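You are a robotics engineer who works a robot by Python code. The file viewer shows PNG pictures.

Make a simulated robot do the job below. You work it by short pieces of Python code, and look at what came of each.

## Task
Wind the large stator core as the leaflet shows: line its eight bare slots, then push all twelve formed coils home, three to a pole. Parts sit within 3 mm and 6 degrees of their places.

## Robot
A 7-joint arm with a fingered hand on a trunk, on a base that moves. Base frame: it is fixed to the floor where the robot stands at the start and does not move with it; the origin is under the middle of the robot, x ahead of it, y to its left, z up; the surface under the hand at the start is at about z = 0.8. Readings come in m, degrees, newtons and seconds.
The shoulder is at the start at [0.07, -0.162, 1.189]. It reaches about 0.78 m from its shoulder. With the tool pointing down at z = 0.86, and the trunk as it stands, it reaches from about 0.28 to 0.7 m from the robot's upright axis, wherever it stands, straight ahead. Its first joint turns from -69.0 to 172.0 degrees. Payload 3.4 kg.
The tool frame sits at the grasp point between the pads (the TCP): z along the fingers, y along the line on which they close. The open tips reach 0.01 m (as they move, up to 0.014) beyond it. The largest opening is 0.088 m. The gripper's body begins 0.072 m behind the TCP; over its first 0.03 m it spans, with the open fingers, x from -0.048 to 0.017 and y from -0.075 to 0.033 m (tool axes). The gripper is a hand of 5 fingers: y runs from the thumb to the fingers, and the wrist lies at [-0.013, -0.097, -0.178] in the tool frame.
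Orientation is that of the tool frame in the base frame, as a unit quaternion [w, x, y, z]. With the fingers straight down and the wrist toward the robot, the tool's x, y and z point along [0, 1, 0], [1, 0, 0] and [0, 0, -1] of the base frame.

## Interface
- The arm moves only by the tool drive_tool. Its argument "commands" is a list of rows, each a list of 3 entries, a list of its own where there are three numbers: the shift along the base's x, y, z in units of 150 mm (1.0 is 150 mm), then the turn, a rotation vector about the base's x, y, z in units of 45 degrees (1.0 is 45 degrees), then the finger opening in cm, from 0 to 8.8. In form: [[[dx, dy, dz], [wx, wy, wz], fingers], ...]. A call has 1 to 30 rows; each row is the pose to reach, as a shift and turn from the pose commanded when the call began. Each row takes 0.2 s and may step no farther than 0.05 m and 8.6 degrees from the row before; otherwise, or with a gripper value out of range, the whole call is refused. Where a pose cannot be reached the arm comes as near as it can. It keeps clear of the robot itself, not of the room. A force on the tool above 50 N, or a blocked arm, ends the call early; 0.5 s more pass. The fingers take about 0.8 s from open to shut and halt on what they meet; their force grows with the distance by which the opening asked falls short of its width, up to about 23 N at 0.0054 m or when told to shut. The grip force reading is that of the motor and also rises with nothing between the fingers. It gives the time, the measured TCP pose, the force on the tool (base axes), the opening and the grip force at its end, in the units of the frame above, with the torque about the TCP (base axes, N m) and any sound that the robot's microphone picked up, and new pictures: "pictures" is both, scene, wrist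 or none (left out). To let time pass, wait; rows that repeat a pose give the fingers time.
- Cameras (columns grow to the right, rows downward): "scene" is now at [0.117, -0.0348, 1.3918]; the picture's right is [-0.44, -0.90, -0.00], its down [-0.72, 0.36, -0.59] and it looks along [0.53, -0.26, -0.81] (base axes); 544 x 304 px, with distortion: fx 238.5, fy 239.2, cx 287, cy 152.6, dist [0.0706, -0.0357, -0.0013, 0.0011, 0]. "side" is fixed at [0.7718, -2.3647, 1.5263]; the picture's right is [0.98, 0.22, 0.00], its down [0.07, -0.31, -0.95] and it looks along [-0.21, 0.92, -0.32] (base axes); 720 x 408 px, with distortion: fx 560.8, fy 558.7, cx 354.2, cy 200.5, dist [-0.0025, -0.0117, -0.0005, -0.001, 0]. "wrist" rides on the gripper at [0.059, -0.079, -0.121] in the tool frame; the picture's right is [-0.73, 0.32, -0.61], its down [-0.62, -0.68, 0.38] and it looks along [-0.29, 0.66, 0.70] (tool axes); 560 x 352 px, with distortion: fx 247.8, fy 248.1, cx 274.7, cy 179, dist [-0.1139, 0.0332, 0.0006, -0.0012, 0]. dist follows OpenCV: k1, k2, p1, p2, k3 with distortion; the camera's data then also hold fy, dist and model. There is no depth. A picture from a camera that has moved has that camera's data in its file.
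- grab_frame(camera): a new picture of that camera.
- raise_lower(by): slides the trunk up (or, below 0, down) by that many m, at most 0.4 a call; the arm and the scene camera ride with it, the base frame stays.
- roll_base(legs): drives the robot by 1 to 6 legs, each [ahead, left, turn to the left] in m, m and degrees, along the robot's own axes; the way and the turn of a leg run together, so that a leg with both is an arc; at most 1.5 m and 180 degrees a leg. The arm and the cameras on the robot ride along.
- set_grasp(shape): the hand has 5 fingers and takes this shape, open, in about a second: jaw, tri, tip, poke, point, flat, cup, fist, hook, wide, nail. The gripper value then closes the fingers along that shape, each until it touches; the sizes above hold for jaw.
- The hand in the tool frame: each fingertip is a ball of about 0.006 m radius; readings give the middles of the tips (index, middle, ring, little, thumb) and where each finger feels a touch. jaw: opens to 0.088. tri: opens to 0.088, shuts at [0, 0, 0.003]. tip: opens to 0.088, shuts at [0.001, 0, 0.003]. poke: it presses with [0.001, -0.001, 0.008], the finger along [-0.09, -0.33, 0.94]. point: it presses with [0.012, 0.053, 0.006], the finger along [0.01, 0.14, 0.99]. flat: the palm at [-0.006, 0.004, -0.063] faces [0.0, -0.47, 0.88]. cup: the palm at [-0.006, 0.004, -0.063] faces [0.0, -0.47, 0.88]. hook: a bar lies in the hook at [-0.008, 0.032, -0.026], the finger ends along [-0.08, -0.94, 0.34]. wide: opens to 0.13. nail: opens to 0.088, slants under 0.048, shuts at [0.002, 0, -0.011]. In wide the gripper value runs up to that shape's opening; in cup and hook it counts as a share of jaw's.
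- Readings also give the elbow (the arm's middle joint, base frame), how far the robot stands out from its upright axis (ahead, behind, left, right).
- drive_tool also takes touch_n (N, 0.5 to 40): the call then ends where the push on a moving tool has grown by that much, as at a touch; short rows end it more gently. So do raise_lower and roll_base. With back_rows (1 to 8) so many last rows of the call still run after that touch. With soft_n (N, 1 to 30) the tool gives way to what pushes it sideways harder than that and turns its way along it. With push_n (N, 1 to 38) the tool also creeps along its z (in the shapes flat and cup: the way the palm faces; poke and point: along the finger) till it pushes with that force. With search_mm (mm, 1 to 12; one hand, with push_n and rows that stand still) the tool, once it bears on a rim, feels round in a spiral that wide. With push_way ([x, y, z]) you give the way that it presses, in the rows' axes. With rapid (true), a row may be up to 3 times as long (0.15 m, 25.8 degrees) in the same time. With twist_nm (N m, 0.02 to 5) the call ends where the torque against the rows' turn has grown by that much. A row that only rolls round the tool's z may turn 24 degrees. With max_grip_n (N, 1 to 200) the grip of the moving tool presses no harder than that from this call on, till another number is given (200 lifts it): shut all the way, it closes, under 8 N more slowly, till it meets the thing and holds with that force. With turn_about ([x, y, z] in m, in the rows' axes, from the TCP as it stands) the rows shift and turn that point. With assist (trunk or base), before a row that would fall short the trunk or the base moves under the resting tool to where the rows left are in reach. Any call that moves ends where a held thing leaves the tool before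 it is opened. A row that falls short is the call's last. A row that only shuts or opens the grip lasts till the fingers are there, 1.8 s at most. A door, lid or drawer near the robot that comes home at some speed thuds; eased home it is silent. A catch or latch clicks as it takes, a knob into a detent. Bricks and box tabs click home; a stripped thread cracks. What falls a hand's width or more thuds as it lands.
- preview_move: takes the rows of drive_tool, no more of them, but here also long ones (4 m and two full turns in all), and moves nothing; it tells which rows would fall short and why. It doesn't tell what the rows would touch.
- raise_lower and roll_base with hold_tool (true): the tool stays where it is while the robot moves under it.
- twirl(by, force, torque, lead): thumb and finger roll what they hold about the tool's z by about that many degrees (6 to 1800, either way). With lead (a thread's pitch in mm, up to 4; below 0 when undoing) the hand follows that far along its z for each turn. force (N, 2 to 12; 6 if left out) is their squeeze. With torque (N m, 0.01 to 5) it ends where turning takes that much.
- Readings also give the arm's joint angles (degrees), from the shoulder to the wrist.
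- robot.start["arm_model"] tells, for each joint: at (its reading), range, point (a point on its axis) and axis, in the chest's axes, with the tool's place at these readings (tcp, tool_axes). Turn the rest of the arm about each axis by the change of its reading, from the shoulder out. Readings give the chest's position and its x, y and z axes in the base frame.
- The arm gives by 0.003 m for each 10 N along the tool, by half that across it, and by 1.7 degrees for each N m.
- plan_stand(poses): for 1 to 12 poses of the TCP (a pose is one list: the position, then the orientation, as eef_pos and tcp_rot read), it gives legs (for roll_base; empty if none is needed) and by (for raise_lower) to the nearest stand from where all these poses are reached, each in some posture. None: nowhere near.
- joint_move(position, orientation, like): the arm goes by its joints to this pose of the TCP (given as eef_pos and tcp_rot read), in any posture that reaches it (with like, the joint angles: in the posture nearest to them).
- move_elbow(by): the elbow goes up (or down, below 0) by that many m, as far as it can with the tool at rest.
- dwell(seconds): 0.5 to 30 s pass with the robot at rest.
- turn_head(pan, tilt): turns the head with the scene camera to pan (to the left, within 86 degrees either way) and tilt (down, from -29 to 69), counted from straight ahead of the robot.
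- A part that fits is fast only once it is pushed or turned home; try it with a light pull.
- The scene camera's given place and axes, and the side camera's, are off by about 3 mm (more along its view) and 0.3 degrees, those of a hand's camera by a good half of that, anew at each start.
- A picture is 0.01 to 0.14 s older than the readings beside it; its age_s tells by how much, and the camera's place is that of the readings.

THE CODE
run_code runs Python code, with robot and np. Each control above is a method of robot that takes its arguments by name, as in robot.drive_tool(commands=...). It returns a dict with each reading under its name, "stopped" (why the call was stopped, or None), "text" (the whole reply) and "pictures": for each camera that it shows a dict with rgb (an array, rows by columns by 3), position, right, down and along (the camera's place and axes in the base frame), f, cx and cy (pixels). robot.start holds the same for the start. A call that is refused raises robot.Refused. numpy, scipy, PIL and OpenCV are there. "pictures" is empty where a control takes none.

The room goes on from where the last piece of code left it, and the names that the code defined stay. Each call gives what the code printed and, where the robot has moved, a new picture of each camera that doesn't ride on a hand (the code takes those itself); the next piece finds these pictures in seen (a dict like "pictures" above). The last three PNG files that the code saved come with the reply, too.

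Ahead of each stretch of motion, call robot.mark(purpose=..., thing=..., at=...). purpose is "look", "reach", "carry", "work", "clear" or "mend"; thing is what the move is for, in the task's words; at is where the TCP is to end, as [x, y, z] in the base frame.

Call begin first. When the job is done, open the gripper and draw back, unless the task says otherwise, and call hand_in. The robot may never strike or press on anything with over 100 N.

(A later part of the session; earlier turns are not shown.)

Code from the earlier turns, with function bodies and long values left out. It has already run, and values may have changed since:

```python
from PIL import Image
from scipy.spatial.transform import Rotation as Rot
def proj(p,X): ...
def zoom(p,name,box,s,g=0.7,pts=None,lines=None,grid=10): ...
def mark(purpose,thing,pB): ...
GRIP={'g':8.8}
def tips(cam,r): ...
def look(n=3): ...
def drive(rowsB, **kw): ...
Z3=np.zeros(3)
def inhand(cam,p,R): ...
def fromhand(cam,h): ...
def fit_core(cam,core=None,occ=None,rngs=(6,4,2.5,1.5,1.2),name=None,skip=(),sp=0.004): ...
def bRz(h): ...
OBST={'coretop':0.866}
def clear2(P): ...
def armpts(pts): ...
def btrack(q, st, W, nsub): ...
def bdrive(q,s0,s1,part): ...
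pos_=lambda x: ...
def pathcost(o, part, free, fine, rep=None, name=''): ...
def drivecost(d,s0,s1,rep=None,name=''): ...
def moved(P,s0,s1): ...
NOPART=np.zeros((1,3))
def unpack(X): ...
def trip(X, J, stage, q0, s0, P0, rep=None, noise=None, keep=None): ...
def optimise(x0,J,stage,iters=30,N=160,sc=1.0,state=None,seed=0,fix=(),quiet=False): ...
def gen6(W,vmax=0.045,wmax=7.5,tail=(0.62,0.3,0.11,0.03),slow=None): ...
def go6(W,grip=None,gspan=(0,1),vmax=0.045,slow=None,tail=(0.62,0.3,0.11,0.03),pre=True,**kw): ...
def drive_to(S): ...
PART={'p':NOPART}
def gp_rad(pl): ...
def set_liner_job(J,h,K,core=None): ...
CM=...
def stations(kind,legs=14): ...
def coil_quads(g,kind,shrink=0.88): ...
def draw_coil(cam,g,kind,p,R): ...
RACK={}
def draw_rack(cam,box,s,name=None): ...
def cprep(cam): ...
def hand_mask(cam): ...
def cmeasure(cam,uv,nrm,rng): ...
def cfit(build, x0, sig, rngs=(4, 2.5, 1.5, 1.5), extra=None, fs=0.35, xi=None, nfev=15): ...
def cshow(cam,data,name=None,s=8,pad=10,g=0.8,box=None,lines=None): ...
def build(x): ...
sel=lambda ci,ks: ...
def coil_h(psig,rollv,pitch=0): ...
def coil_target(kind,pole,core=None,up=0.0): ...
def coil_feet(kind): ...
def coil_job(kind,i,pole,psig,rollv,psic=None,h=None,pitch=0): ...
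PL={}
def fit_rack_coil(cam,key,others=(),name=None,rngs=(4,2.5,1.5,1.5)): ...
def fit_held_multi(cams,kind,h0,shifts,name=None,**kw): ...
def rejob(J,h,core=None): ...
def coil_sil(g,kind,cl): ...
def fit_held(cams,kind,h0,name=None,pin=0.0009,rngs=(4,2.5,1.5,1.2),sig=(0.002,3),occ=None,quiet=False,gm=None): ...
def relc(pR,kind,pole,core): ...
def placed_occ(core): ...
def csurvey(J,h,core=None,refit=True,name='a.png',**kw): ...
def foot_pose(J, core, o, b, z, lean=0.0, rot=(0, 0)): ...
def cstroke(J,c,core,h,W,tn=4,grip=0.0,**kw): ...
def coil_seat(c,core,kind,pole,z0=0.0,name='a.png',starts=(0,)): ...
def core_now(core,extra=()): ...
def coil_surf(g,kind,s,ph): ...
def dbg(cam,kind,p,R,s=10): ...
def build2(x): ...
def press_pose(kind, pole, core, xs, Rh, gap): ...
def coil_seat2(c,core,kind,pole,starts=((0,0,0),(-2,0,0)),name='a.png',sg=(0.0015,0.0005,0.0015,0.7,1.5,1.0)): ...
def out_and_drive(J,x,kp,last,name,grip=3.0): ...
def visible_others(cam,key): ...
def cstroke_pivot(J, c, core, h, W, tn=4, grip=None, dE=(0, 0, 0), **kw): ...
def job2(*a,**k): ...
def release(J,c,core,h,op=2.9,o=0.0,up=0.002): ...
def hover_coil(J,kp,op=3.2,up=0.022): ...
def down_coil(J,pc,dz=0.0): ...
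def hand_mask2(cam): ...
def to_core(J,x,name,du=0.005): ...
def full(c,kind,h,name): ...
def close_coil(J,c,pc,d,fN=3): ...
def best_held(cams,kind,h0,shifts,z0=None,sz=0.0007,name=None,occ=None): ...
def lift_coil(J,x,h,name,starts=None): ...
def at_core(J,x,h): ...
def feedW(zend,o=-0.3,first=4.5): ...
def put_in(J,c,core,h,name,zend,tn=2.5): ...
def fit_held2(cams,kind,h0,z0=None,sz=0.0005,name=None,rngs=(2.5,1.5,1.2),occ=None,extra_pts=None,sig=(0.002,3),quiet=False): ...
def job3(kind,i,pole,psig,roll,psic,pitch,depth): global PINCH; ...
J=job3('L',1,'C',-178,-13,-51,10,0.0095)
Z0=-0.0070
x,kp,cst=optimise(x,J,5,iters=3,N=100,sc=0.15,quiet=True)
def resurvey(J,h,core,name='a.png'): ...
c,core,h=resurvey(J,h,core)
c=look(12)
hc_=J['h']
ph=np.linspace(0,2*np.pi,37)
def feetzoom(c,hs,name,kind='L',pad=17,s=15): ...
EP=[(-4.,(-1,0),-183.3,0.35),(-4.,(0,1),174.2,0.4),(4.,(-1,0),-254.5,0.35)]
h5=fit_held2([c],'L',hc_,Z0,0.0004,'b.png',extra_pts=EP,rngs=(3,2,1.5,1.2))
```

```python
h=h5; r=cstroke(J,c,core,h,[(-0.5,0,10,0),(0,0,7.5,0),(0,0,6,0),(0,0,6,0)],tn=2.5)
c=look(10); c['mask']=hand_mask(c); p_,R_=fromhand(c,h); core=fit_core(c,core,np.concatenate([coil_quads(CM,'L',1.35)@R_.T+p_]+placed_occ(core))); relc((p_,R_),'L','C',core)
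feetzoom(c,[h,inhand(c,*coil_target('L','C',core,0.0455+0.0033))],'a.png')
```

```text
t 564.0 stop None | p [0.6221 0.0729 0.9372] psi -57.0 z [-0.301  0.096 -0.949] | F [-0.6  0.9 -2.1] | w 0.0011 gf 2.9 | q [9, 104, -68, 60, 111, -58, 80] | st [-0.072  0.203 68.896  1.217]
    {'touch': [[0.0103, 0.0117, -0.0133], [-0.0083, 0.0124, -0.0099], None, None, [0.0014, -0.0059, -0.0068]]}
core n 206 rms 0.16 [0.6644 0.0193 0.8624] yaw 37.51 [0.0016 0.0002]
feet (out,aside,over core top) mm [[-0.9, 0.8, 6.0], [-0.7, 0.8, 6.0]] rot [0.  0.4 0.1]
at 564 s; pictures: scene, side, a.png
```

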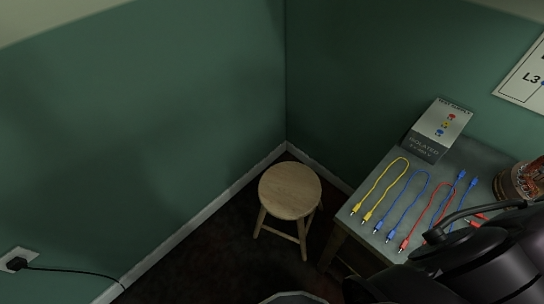

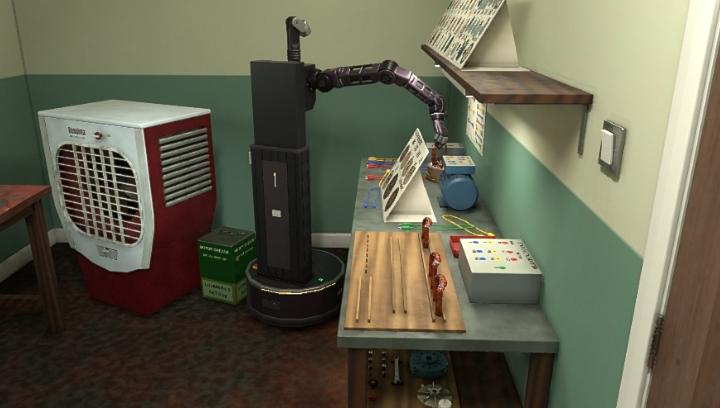

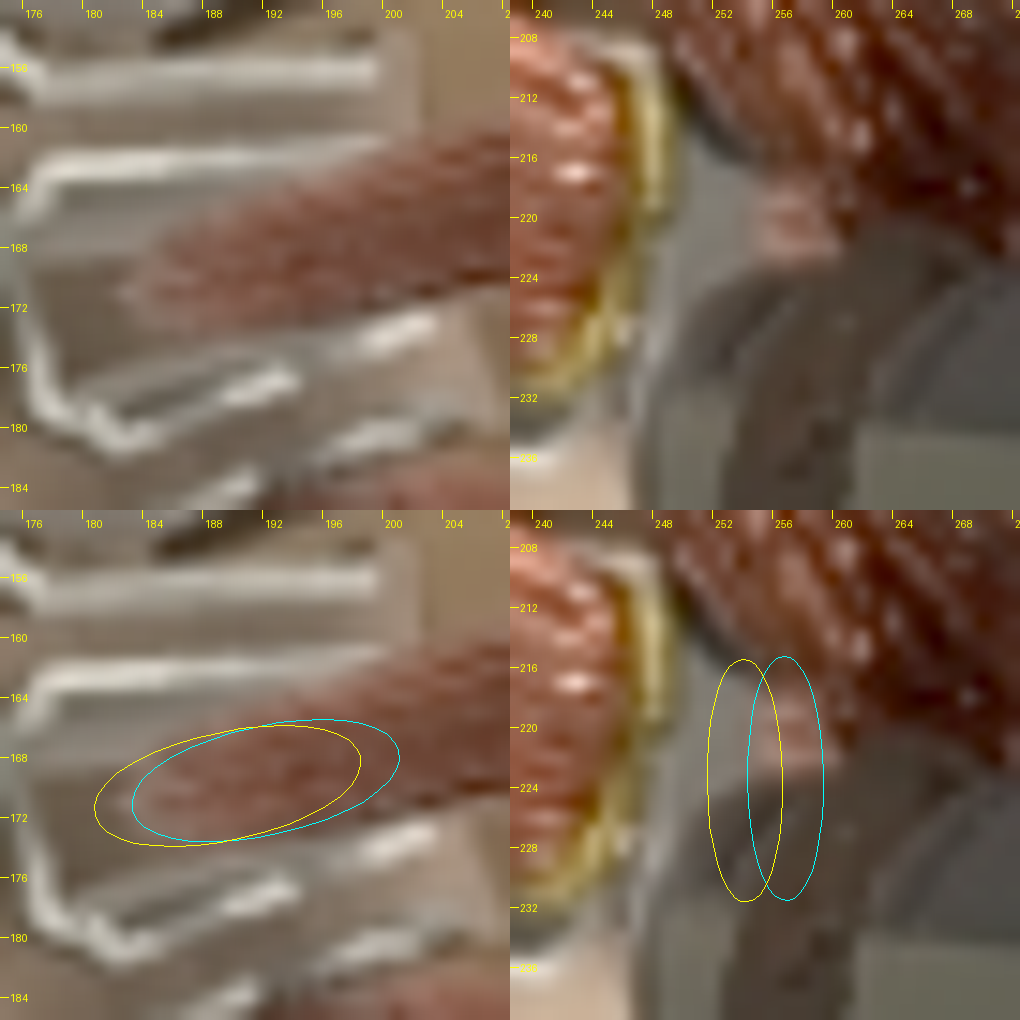

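```python
mark('work','large coil 1',J['Tq'][:3]+[0,0,0.016])
r=cstroke(J,c,core,h,feedW(-29.5,0.0,4.8),tn=2.5)
c,core,h=csurvey(J,h,core,False,'a.png')
```

```text
t 566.3 stop None | p [0.6217 0.0724 0.9035] psi -56.9 z [-0.304  0.11  -0.946] | F [ 0.5  0.2 -1.6] | w 0.001 gf 3.2 | q [9, 99, -69, 56, 111, -56, 79] | st [-0.072  0.203 68.896  1.217]
    {'touch': [[0.01, 0.0111, -0.0133], [-0.0079, 0.0147, -0.0113], None, None, [0.0006, -0.006, -0.0067]]}
core n 180 rms 0.17 [0.6634 0.0195 0.8623] yaw 37.49 [ 0.002  -0.0011]
feet (out,aside,over core top) mm [[-0.9, 0.3, -28.2], [-0.7, 0.3, -27.7]] rot [-0.3 -0.3  0.2]
at 566 s; pictures: scene, side, a.png
```

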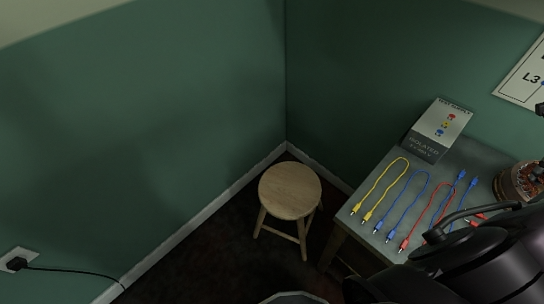

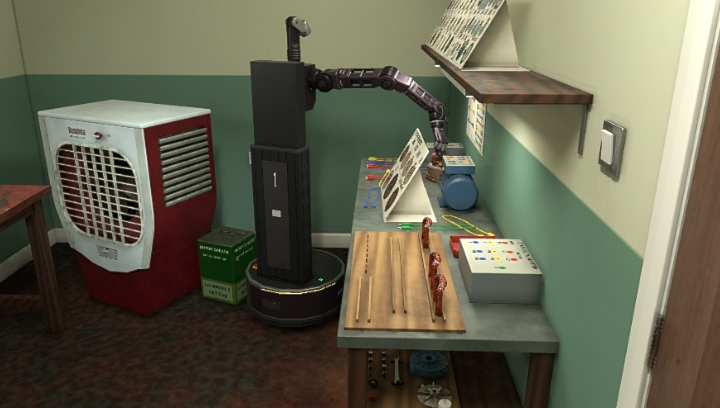

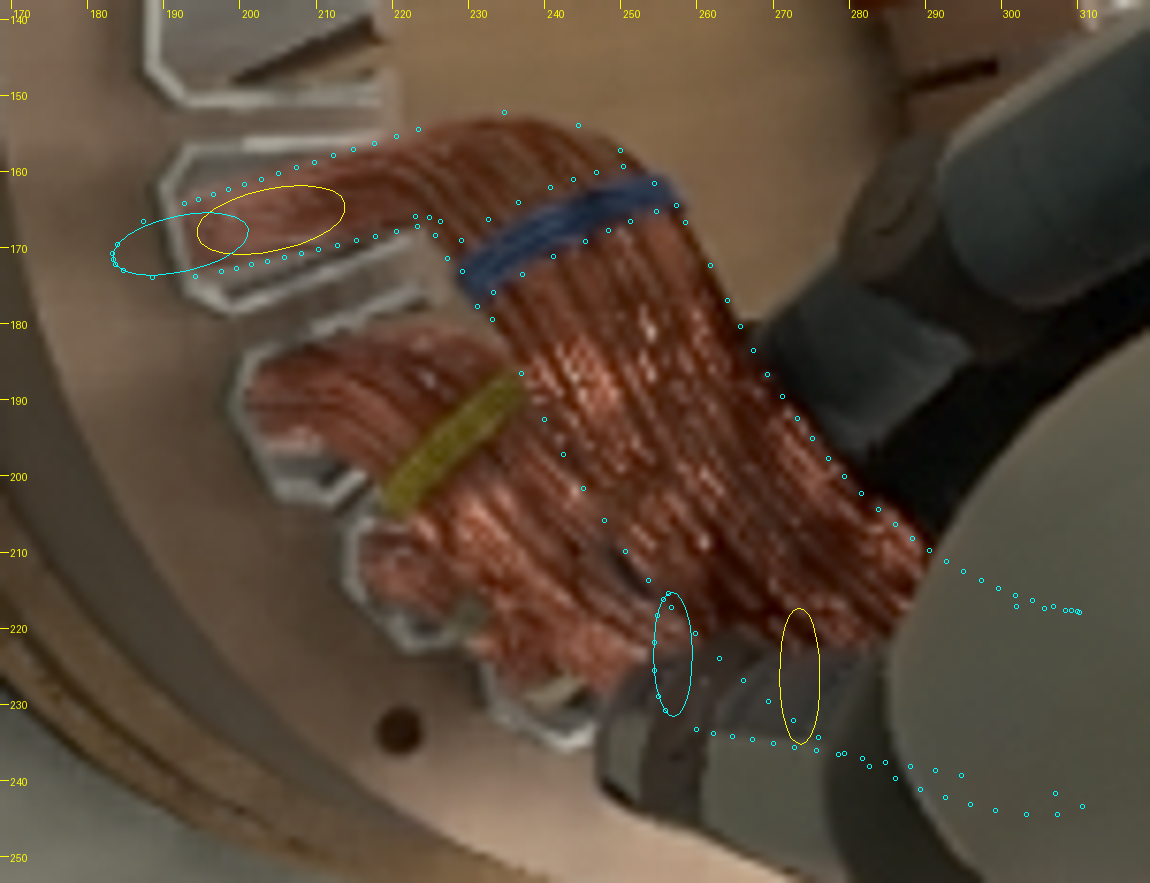

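```python
c,core=release(J,c,core,h,op=3.2,o=0.0,up=0.001); zoom(c,'b.png',(100,60,420,330),3.3)
```

```text
t 569.3 stop None | p [0.6224 0.0747 0.904 ] psi -56.9 z [-0.3    0.108 -0.948] | F [ 0.  -0.5  0. ] | w 0.0317 gf 0.0 | q [9, 100, -68, 56, 110, -56, 80] | st [-0.073  0.202 68.896  1.217]
    {'touch': [None, [-0.0073, 0.0186, 0.0065], None, None, None]}
None
core n 167 rms 0.17 [0.6656 0.0191 0.8634] yaw 37.49 [ 0.0003 -0.0009]
coil L C off mm [ 1.82 -0.09 -1.72] rot [-0.1  0.1 -0.7] n 38 rms 0.26 sd [0.33 0.3  0.91] [0.5 1.  0.3]
at 569 s; pictures: scene, side, a.png, b.png
```

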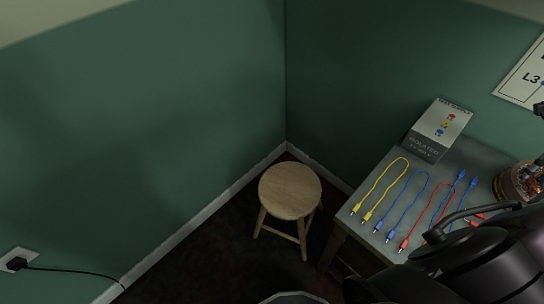

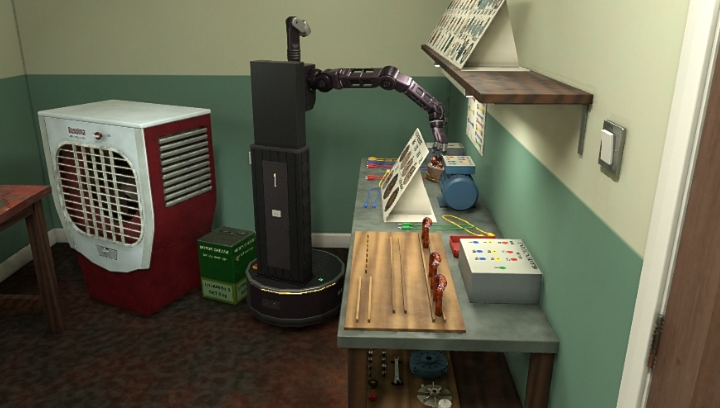

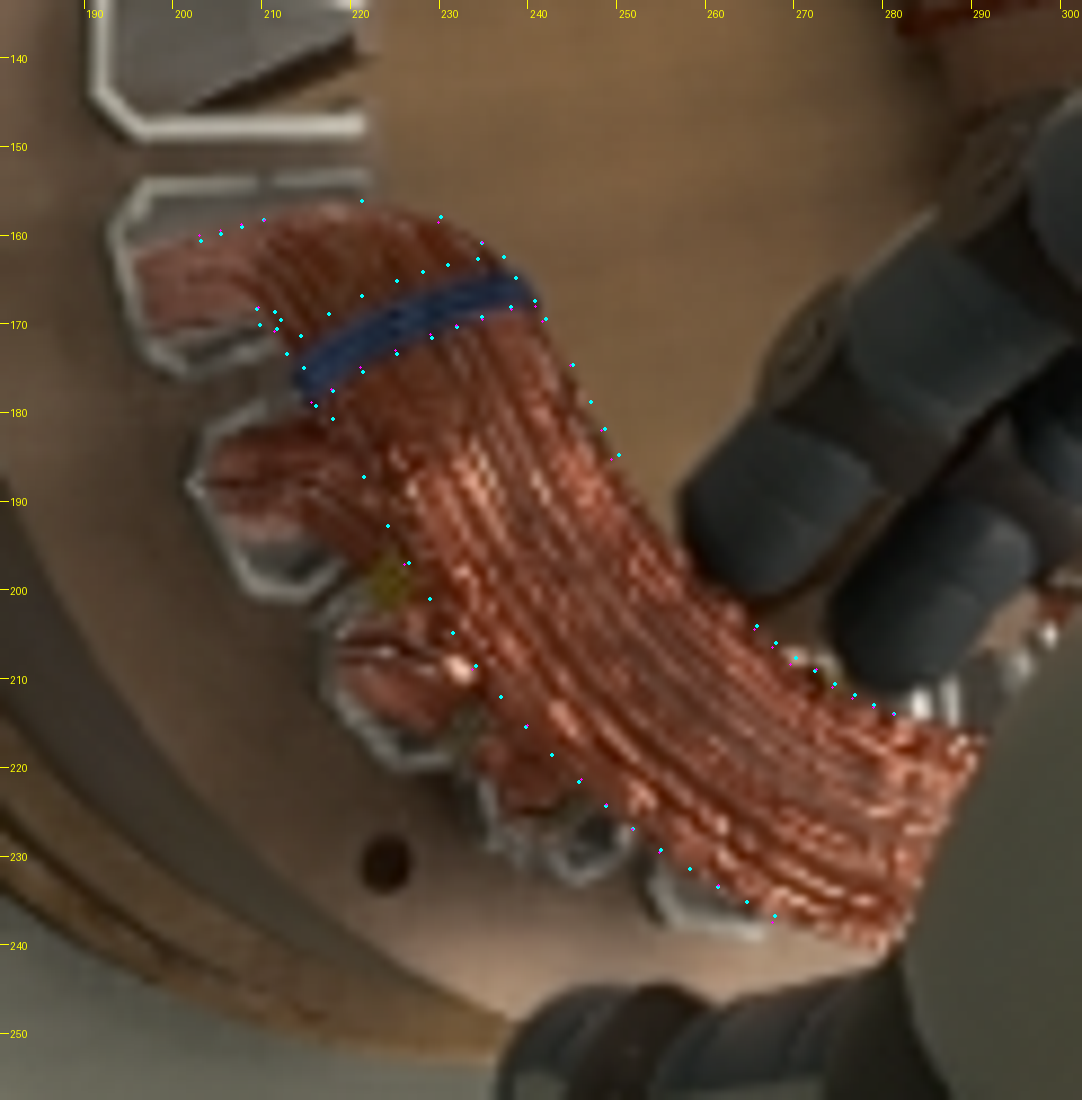

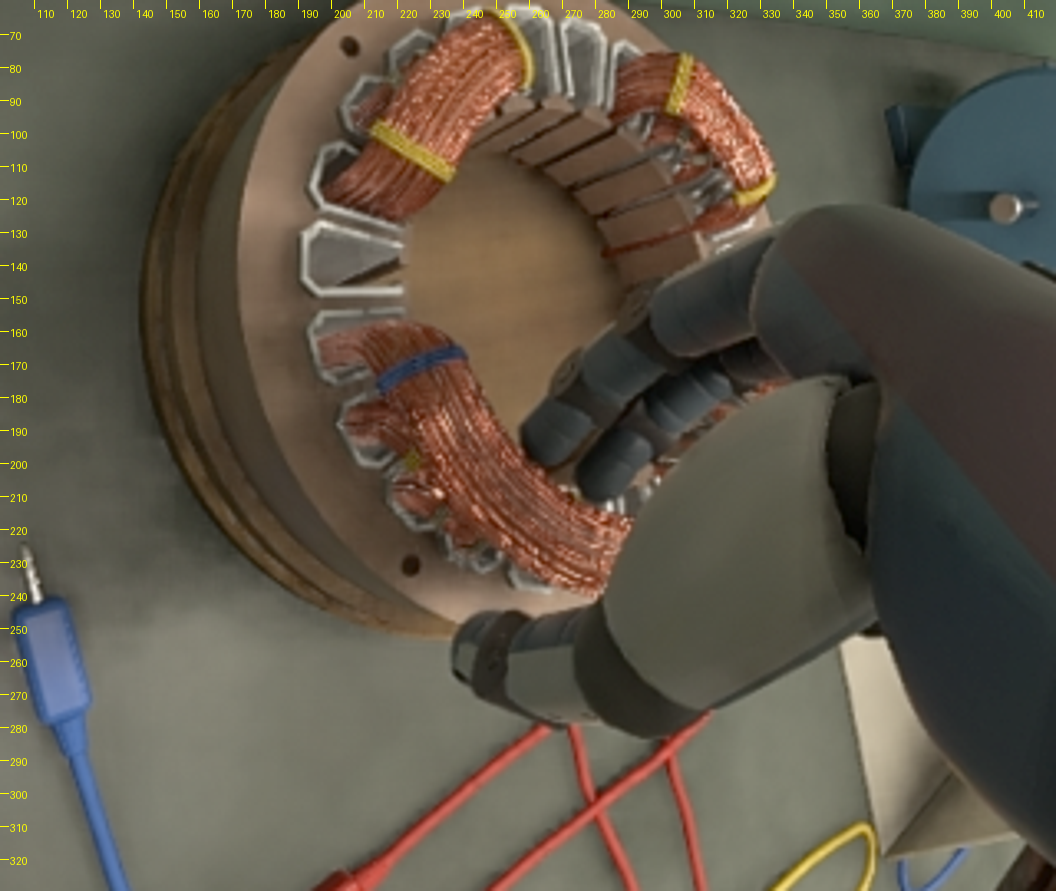

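```python
OBST['coretop']=0.896
print(((tips(c,c['r'])[[0,1,4]]-coil_target('L','C',core)[0])@coil_target('L','C',core)[1]*1000).round(1))
J=job3('L',0,'B',-6,0,-58.5,-22,0.010); print(J['G'],J['Tp'])
x0=PL['MB3'][0].copy(); x0[13]=-0.807+0.27; x0[12]=-0.12; x0[:6]=[0.5,0.04,0.98,-35,-5,12]; x0[21:24]=[-0.035,0.28,49]
x,kp,cst=optimise(x0,J,0,iters=60,N=160,sc=0.8,seed=2); print(kp['out'].round(3))
```

```text
[[-13.6  -4.8   0. ]
 [-14.3   9.    3.6]
 [ 28.9  -1.3  13.8]]
[  0.5216  -0.7743   0.8781  -6.       0.     -22.    ] [  0.7041  -0.0336   0.9439 -58.57     0.     -22.    ]
cost 69.7
out       rows 6 m 12 fine 0 rate 14 ac 0.079 hc 0.044/0.094 err 0.0006 q [8, 135, -71, 132, 67, -41, 111]
drive     to [-0.207 -0.631 59.078  1.217] clr 0.043 umax -0.073 tin 0.087
reach     rows 7 m 14 fine 22 rate 14 ac 0.133 hc 0.051/0.111 err 0.0010 q [33, 97, -95, 83, -9, -37, 150]
lift      rows 7 m 11 fine 0 rate 11 ac 0.147 hc 0.060/0.118 err 0.0008 q [26, 136, -91, 133, 33, -61, 142]
drive     to [-0.031  0.303 50.057  1.217] clr 0.036 umax -0.031 tin 0.098
approach  rows 9 m 11 fine 22 rate 14 ac 0.089 hc 0.031/0.051 err 0.0011 q [18, 81, -57, 49, 38, -55, 113]
{'V1': [0.557, 0.104, 0.951, -40.413, -14.849, 14.62], 'C1': [0.494, -0.064, 0.988, -14.475, -16.169, 14.258], 'S1': [-0.207, -0.631, 59.078], 'C2': [0.514, -0.247, 1.014, -43.913, -7.112, -14.284], 'S2': [-0.031, 0.303, 50.057], 'V2': [0.595, -0.035, 1.057, -54.205, -2.431, -26.168]}
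[[  0.622   0.075   0.904 -53.989 -10.702  15.298]
 [  0.622   0.075   0.939 -53.989 -10.702  15.298]
 [  0.557   0.104   0.951 -40.413 -14.849  14.62 ]
 [  0.422   0.138   0.988 -14.475 -16.169  14.258]]
at 569 s; pictures: none, as the robot has not moved
```

```python
x,kp,cst=optimise(x,J,0,iters=12,N=160,sc=0.3,seed=5,quiet=True); PL['LB3']=(x,kp,cst); print(cst)
inw=-coil_target('L','C',core)[1][:,0]
W=kp['out'].copy(); w1=W[0].copy(); w1[:3]+=inw*0.0035+[0,0,0.001]; W[1,:3]+=inw*0.005; W=np.vstack([W[0],w1,W[1:]])
PART['p']=NOPART; mark('clear','large coil 1',W[-1,:3]); go6(W,3.2,slow=[(0,1,0.005),(1,1.4,0.02)])
x,kp,cst=optimise(x,J,1,iters=6,N=140,sc=0.2,quiet=True); mark('reach','large coil 2',J['G'][:3]); drive_to(unpack(x)['S1'])
x,kp,cst=optimise(x,J,2,iters=5,N=140,sc=0.3); print(kp['reach'].round(3))
```

```text
70.24948498604026
model {'n': 11, 'm': 12, 'step': 14, 'ac': np.float64(0.077), 'hc': np.float64(0.091), 'err': np.float64(0.0), 'q': [12, 133, -69, 132, 69, -48, 110]}
preview: every row is in reach
t 571.9 stop None | p [0.4226 0.1471 0.989 ] psi -20.4 z [-0.305 -0.205 -0.93 ] | F [ 0.2 -0.1 -0.7] | w 0.031 gf 0.0 | q [6, 135, -68, 133, 68, -44, 114] | st [-0.074  0.203 68.896  1.218]
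drive clr 0.047 umax -0.074 tin 0.087
t 576.5 stop None | p [ 0.2624 -0.7708  0.9887] psi -30.6 z [-0.336 -0.148 -0.93 ] | F [-1.5  0.3  0. ] | w 0.031 gf 0.0 | q [6, 135, -68, 133, 68, -44, 114] | st [-0.216 -0.627 58.677  1.217]
landed off [-0.     0.005 -0.747]
cost 47.8
reach     rows 7 m 14 fine 22 rate 14 ac 0.133 hc 0.052/0.111 err 0.0012 q [29, 96, -91, 80, -9, -35, 150]
lift      rows 7 m 10 fine 0 rate 11 ac 0.147 hc 0.063/0.118 err 0.0008 q [24, 136, -92, 134, 31, -59, 147]
drive     to [-0.035  0.301 49.874  1.217] clr 0.039 umax -0.035 tin 0.094
approach  rows 9 m 11 fine 21 rate 13 ac 0.078 hc 0.032/0.051 err 0.0012 q [13, 79, -47, 48, 34, -56, 110]
{'V1': [0.562, 0.101, 0.95, -41.148, -16.02, 12.916], 'C1': [0.497, -0.056, 0.989, -16.016, -16.731, 13.559], 'S1': [-0.215, -0.632, 59.424], 'C2': [0.512, -0.248, 1.012, -44.669, -5.112, -13.926], 'S2': [-0.035, 0.301, 49.874], 'V2': [0.604, -0.036, 1.062, -60.339, 0.674, -25.108]}
[[  0.262  -0.771   0.989 -26.619 -16.938  13.531]
 [  0.522  -0.774   0.928  -6.      0.    -22.   ]
 [  0.522  -0.774   0.878  -6.      0.    -22.   ]]
at 577 s; pictures: scene, side
```

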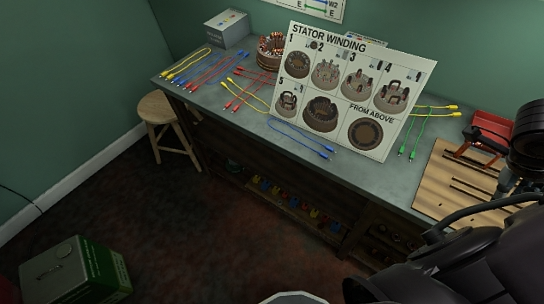

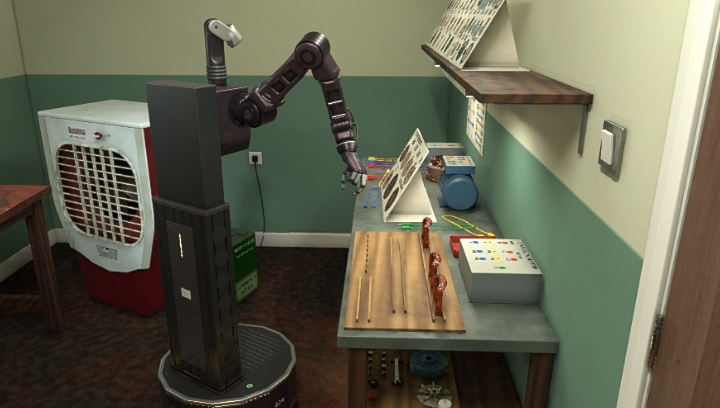

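```python
c,pc=hover_coil(J,kp,3.7,0.030)
assert np.linalg.norm(pc[0]-RACK['L',0])<0.006
c,pc,d=down_coil(J,pc)
```

```text
model {'n': 11, 'm': 13, 'step': 12, 'ac': np.float64(0.158), 'hc': np.float64(0.12), 'err': np.float64(0.0), 'q': [31, 101, -90, 84, -5, -34, 145]}
preview: every row is in reach
t 579.0 stop None | p [ 0.5214 -0.7746  0.9076] psi -6.1 z [ 0.375 -0.039 -0.926] | F [ 0.6 -0.2 -0.4] | w 0.0357 gf 0.1 | q [31, 101, -90, 86, -5, -35, 146] | st [-0.216 -0.628 58.677  1.219]
coil ('L', 0) n 97 rms 0.31 d mm [-0.85 -0.76  0.78] [-0.09 -0.08] yaw 1.0 sd [0.52 0.5  0.37]
to go [ -0.7  -0.5 -28.7] [[0.0077, 0.0241, 0.0043], [-0.0079, 0.0252, 0.0041], [-0.021, -0.0066, -0.0468], [-0.0311, -0.0073, -0.0515], [-0.0002, -0.0251, 0.0032]]
t 580.3 stop None | p [ 0.5211 -0.7757  0.8803] psi -6.1 z [ 0.369 -0.042 -0.929] | F [ 0.5 -0.5  0.3] | w 0.0357 gf 0.1 | q [30, 97, -92, 81, -8, -36, 150] | st [-0.216 -0.628 58.677  1.219]
coil ('L', 0) n 73 rms 0.32 d mm [-0.48 -0.27  1.41] [-0.05 -0.03] yaw 0.6 sd [0.51 0.49 0.33]
left [-0.1  1.1 -0.8]
tips rel arch [[26.4, 4.2, -1.2], [25.7, -11.4, -0.5], [-20.3, 1.2, -18.4]]
at 580 s; pictures: scene, side, a.png
```

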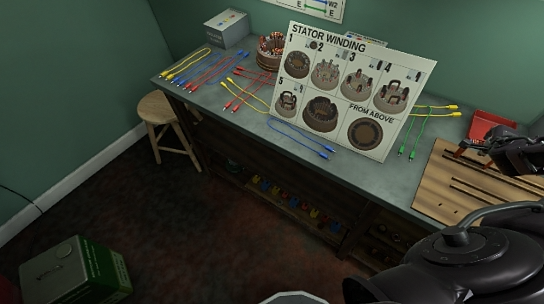

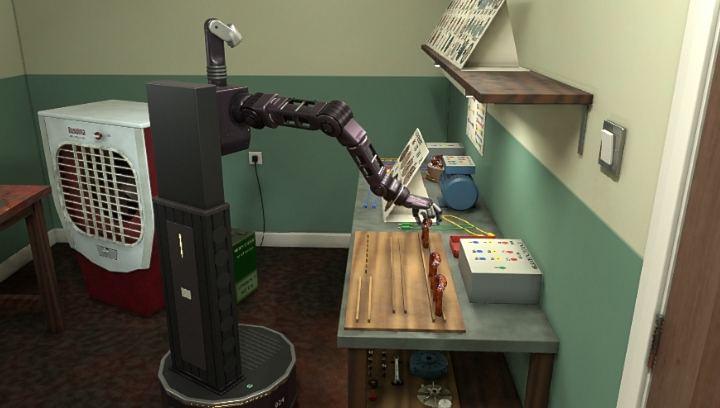

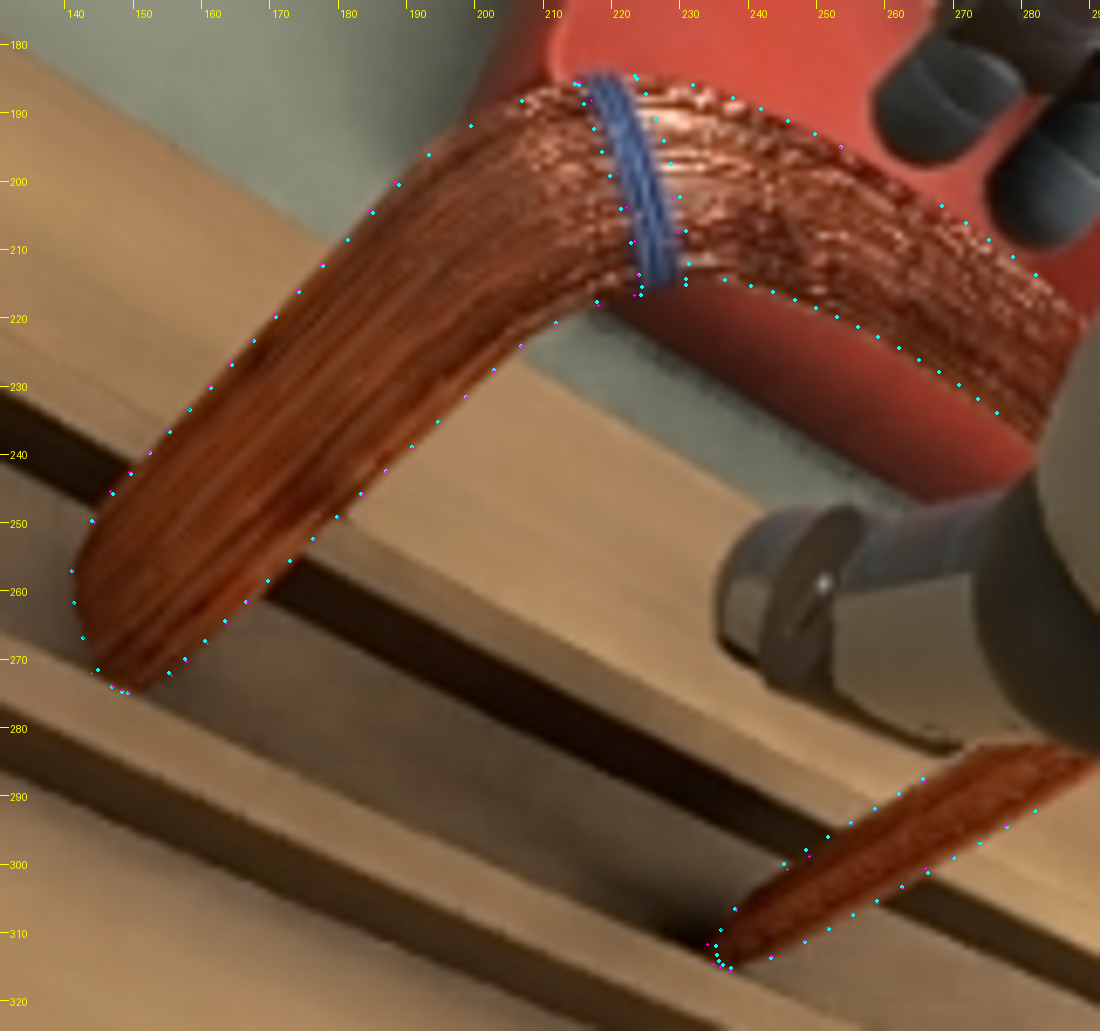

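```python
def close_coil(J,c,pc,d,fN=3):
    g=GRIP['g']; r=drive([(d*0.8,Z3,g-0.7),(d*0.9,Z3,2.1),(d*0.9,Z3,0.0),(d*0.9,Z3,0.0)],max_grip_n=fN); c2=look(5); print([r['fingertips'][i] for i in (0,1,4)])
    h0=inhand(c2,pc[0],pc[1]); h=best_held([c2],J['kind'],h0,[(0,0,0),(2,0,0),(-2,0,0),(0,0,0,0,0,4),(0,0,0,0,0,-4),(2,0,1,0,3,0),(-2,0,1,0,-3,0),(0,0,2,0,3,0)],h0[0][2]-0.0002,0.0008,'a.png')
    print('in rack',((fromhand(c2,h)[0]-pc[0])*1000).round(1),Rot.from_matrix(fromhand(c2,h)[1]).as_rotvec(degrees=True).round(1)); return c2,h
c,h=close_coil(J,c,pc,d+np.array([0.0003,0,-0.001]),3)
```

```text
t 582.9 stop None | p [ 0.5213 -0.7738  0.8784] psi -6.2 z [ 0.37  -0.039 -0.928] | F [0.5 0.1 2.5] | w 0.002 gf 3.1 | q [30, 97, -92, 81, -8, -36, 150] | st [-0.216 -0.627 58.679  1.219]
    {'mean force': [0.68, 0.33, 1.66], 'touch': [[0.0069, 0.0026, -0.0105], None, None, None, [0.0003, -0.0137, -0.0129]]}
[[0.008, 0.0047, 0.0037], [-0.0077, 0.0061, 0.0026], [-0.0009, -0.0133, 0.0031]]
held n 72 rms 0.20 arch [-2.2 -2.6 -8.9] down [ 0.006 -0.323  0.946] out [0.108 0.941 0.321] touch [-3.   6.1  1.6] | moved [-0.  0.  0.] [0. 0. 0.] feet sd [[0.3, 0.2, 0.3], [0.2, 0.2, 0.3]]
in rack [-4.  -0.6 -0.7] [ 0.1 -3.   0.1]
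at 583 s; pictures: scene, side, a.png
```

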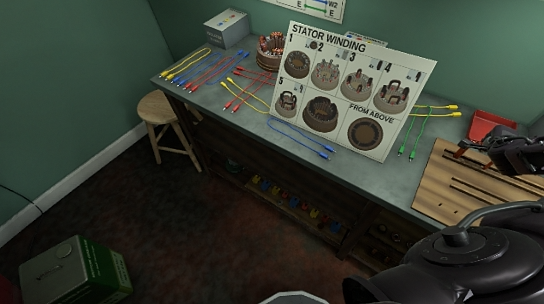

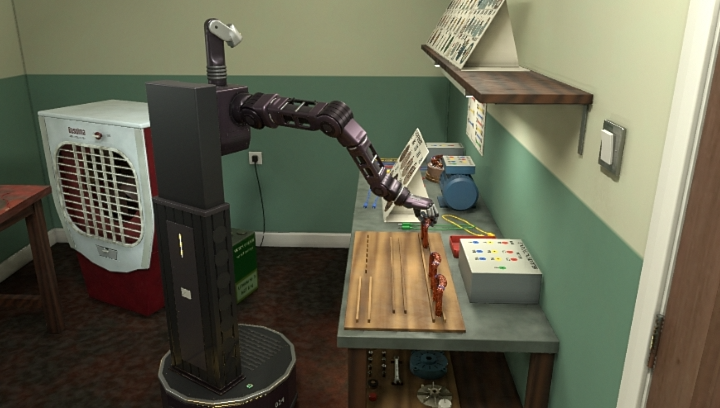

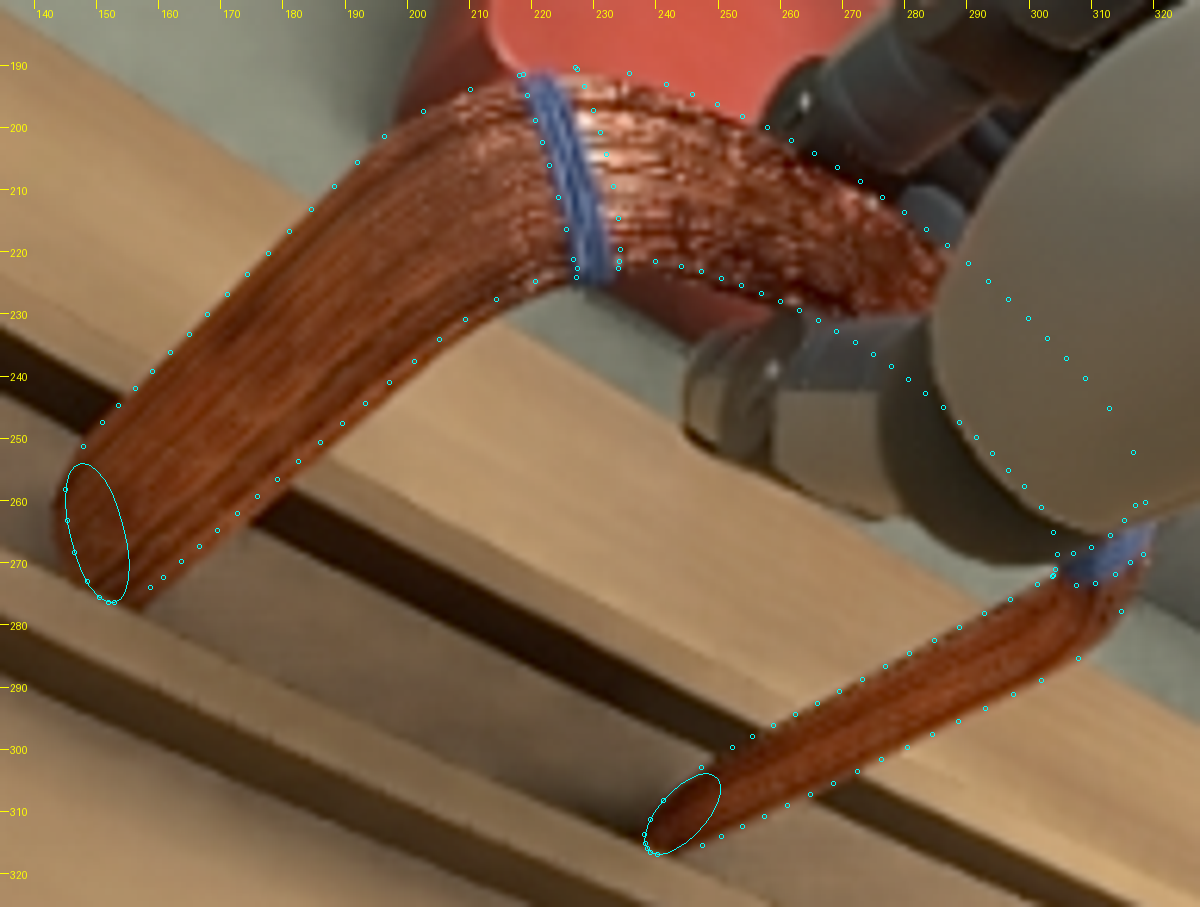

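```python
x,c,h=lift_coil(J,x,h,'large coil 2',[(0,0,0),(0,0,0,0,3,0),(0,0,-1,0,6,0),(0,0,-1,0,9,0),(0,0,0,0,-4,0),(2,0,0,0,3,3),(2,0,0,3,3,0),(2,0,0,-3,3,0),(0,0,0,0,-9,0),(0,0,0,0,13,0)])
```

```text
model {'n': 13, 'm': 10, 'step': 10, 'ac': np.float64(0.136), 'hc': np.float64(0.106), 'err': np.float64(0.0), 'q': [21, 136, -85, 134, 41, -60, 144]}
preview: every row is in reach
t 585.9 stop None | p [ 0.2917 -0.863   1.0199] psi -46.1 z [ 0.06  -0.238 -0.969] | F [-0.2  0.2 -0.7] | w 0.0024 gf 3.5 | q [22, 137, -86, 135, 40, -61, 144] | st [-0.215 -0.627 58.677  1.217]
    {'touch': [[0.0069, 0.0034, -0.0078], None, None, None, [0.0006, -0.0145, -0.0124]]}
[[0.0071, 0.004, 0.0047], [-0.0077, 0.0061, 0.0026], [0.0002, -0.0133, 0.0033]]
held n 97 rms 0.22 arch [-0.8 -4.6 -9.1] down [ 0.04  -0.436  0.899] out [0.152 0.892 0.426] touch [-0.6  4.8  0.3] | moved [ 0.  -0.  -0.1] [ 0. -0.  0.] feet sd [[0.2, 0.1, 0.2], [0.2, 0.1, 0.3]]
rot vs plan [2.7 3.5 2.7] Tp [  0.707  -0.039   0.945 -61.315  -2.265 -25.872]
at 586 s; pictures: scene, side, a.png
```

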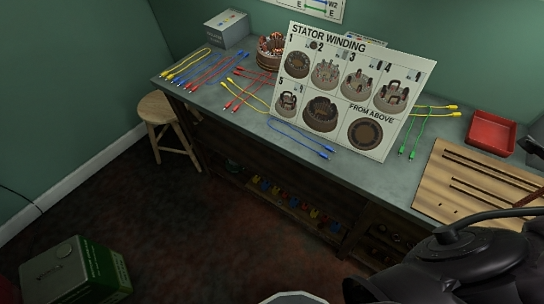

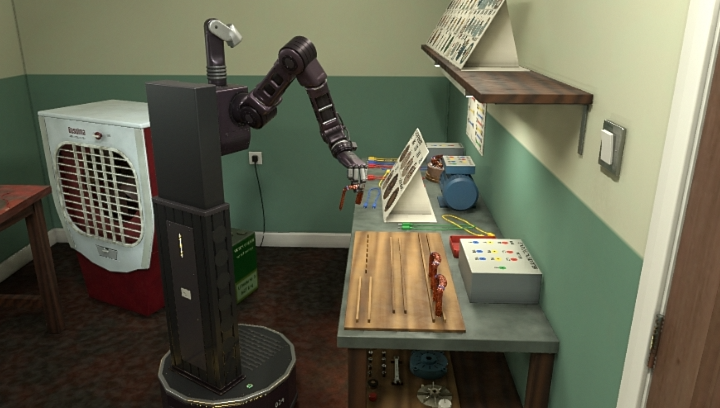

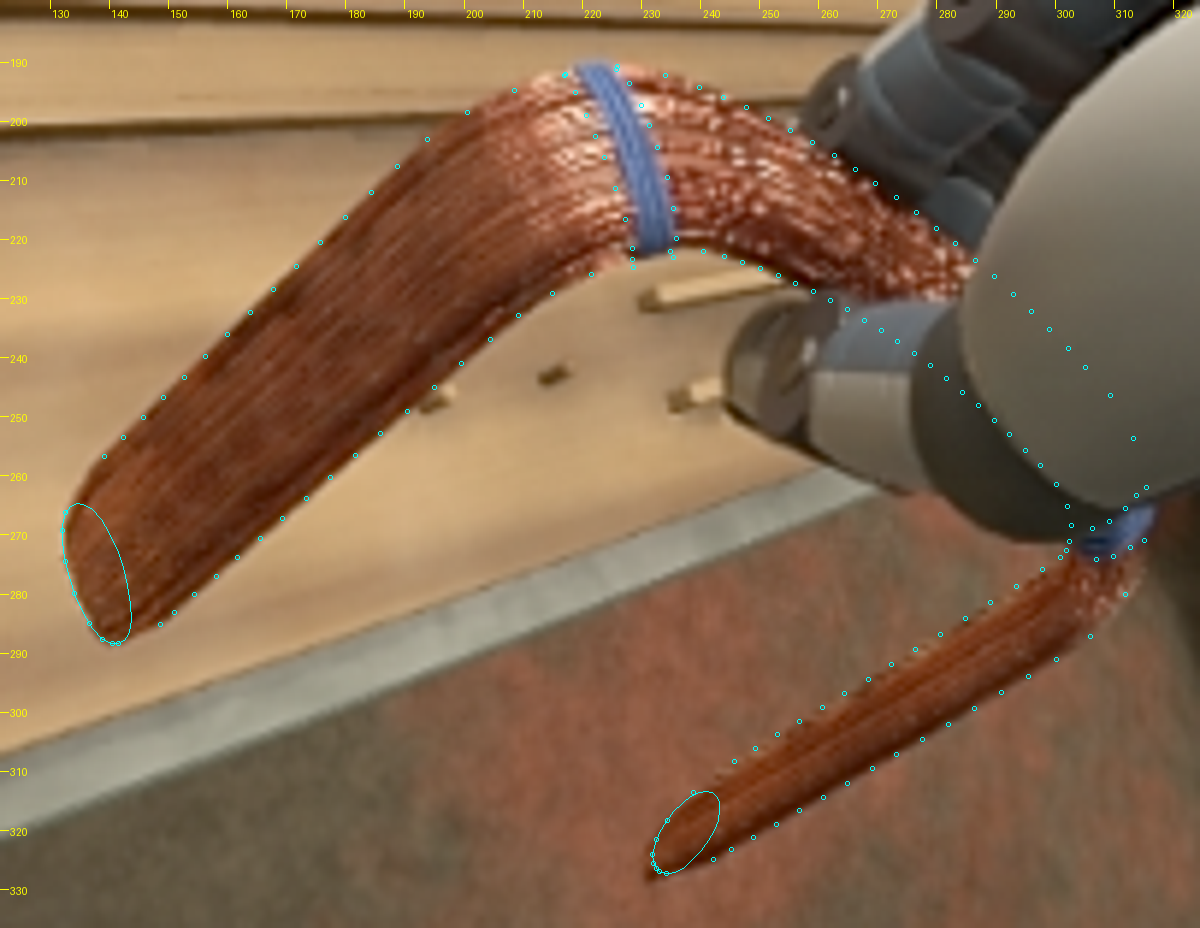

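```python
x=to_core(J,x,'large coil 2'); x,kp,c,h=at_core(J,x,h)
```

```text
drive clr 0.037 umax -0.033 tin 0.103
t 591.0 stop None | p [0.4528 0.0028 1.0192] psi -50.2 z [ 0.043 -0.238 -0.97 ] | F [ 0.1  0.3 -0.7] | w 0.0037 gf 2.8 | q [22, 137, -86, 135, 41, -61, 144] | st [-0.039  0.272 54.76   1.217]
    {'touch': [[0.0065, 0.0031, -0.009], [-0.0071, 0.0032, -0.0022], None, None, [0.0015, -0.0147, -0.0127]]}
landed off [-0.006 -0.015  0.226]
held n 102 rms 0.23 arch [-0.7 -4.9 -9.4] down [ 0.034 -0.455  0.89 ] out [0.132 0.884 0.448] touch [-0.5  1.4 -0.7] | moved [-0.  0.  0.] [ 0.  0. -0.] feet sd [[0.2, 0.1, 0.2], [0.2, 0.1, 0.2]]
Tp [  0.708  -0.04    0.945 -60.135  -1.931 -27.101]
cost 13.7
approach  rows 9 m 11 fine 18 rate 15 ac 0.081 hc 0.032/0.048 err 0.0011 q [14, 79, -55, 45, 35, -60, 115]
{'V1': [0.562, 0.101, 0.95, -41.148, -16.02, 12.916], 'C1': [0.497, -0.056, 0.989, -16.016, -16.731, 13.559], 'S1': [-0.215, -0.632, 59.424], 'C2': [0.511, -0.235, 1.02, -47.996, -6.662, -12.256], 'S2': [-0.032, 0.287, 54.534], 'V2': [0.62, -0.028, 1.064, -54.22, -1.779, -29.55]}
[[  0.453   0.003   1.019 -51.662  -6.703 -12.348]
 [  0.62   -0.028   1.064 -54.22   -1.779 -29.55 ]
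 [  0.708  -0.04    0.965 -60.135  -1.931 -27.101]
 [  0.708  -0.04    0.945 -60.135  -1.931 -27.101]
 [  0.708  -0.04    0.885 -60.135  -1.931 -27.101]]
at 591 s; pictures: scene, side, a.png
```

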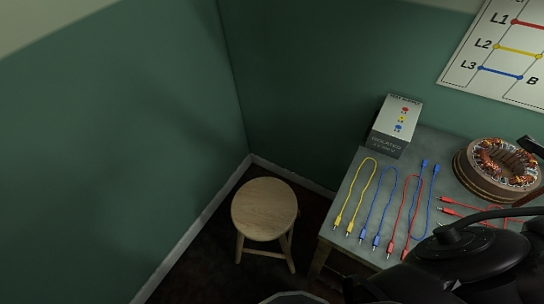

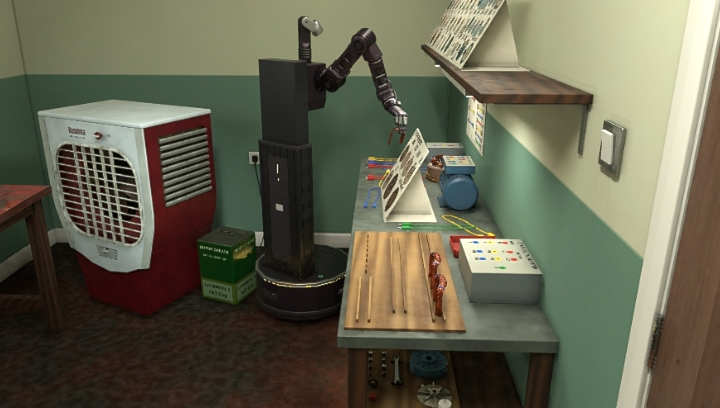

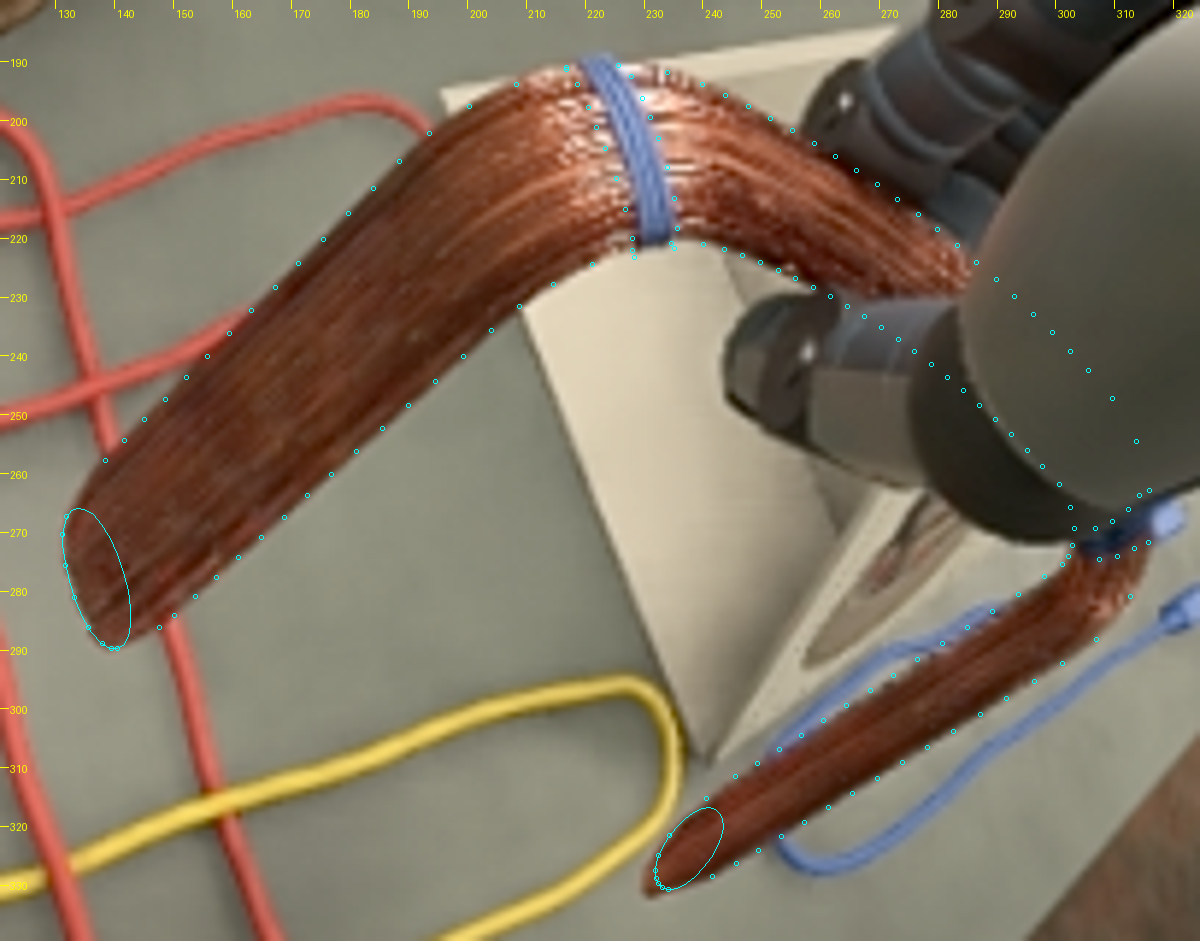

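```python
Z0=h[0][2]
go6(kp['approach'][:-1]); c,core,h=resurvey(J,h,core); feetzoom(c,[h],'b.png',pad=19,s=13)
```

```text
model {'n': 11, 'm': 10, 'step': 14, 'ac': np.float64(0.073), 'hc': np.float64(0.044), 'err': np.float64(0.0), 'q': [4, 90, -47, 57, 41, -63, 116]}
preview: every row is in reach
t 593.5 stop None | p [ 0.7087 -0.0405  0.9453] psi -59.3 z [ 0.203 -0.41  -0.889] | F [ 0.9 -0.9 -0.6] | w 0.0016 gf 2.9 | q [13, 91, -57, 59, 41, -64, 117] | st [-0.038  0.272 54.755  1.217]
    {'touch': [[0.0071, 0.0027, -0.0076], None, None, None, [0.0018, -0.0143, -0.0125]]}
held n 71 rms 0.24 arch [-0.8 -4.6 -9.1] down [ 0.025 -0.486  0.873] out [0.164 0.864 0.476] touch [-0.6  5.4  0.1] | moved [-0.1  0.3  0.2] [-0.2  2.1  1.8] feet sd [[0.8, 0.3, 0.2], [0.3, 0.3, 0.3]]
core n 84 rms 0.15 [0.6641 0.0178 0.8622] yaw 37.51 [ 0.     -0.0014]
feet (out,aside,over core top) mm [[-2.4, 0.1, 14.8], [-0.2, 0.1, 14.8]] rot [-0.1  1.9  1.7]
at 594 s; pictures: scene, side, a.png, b.png
```

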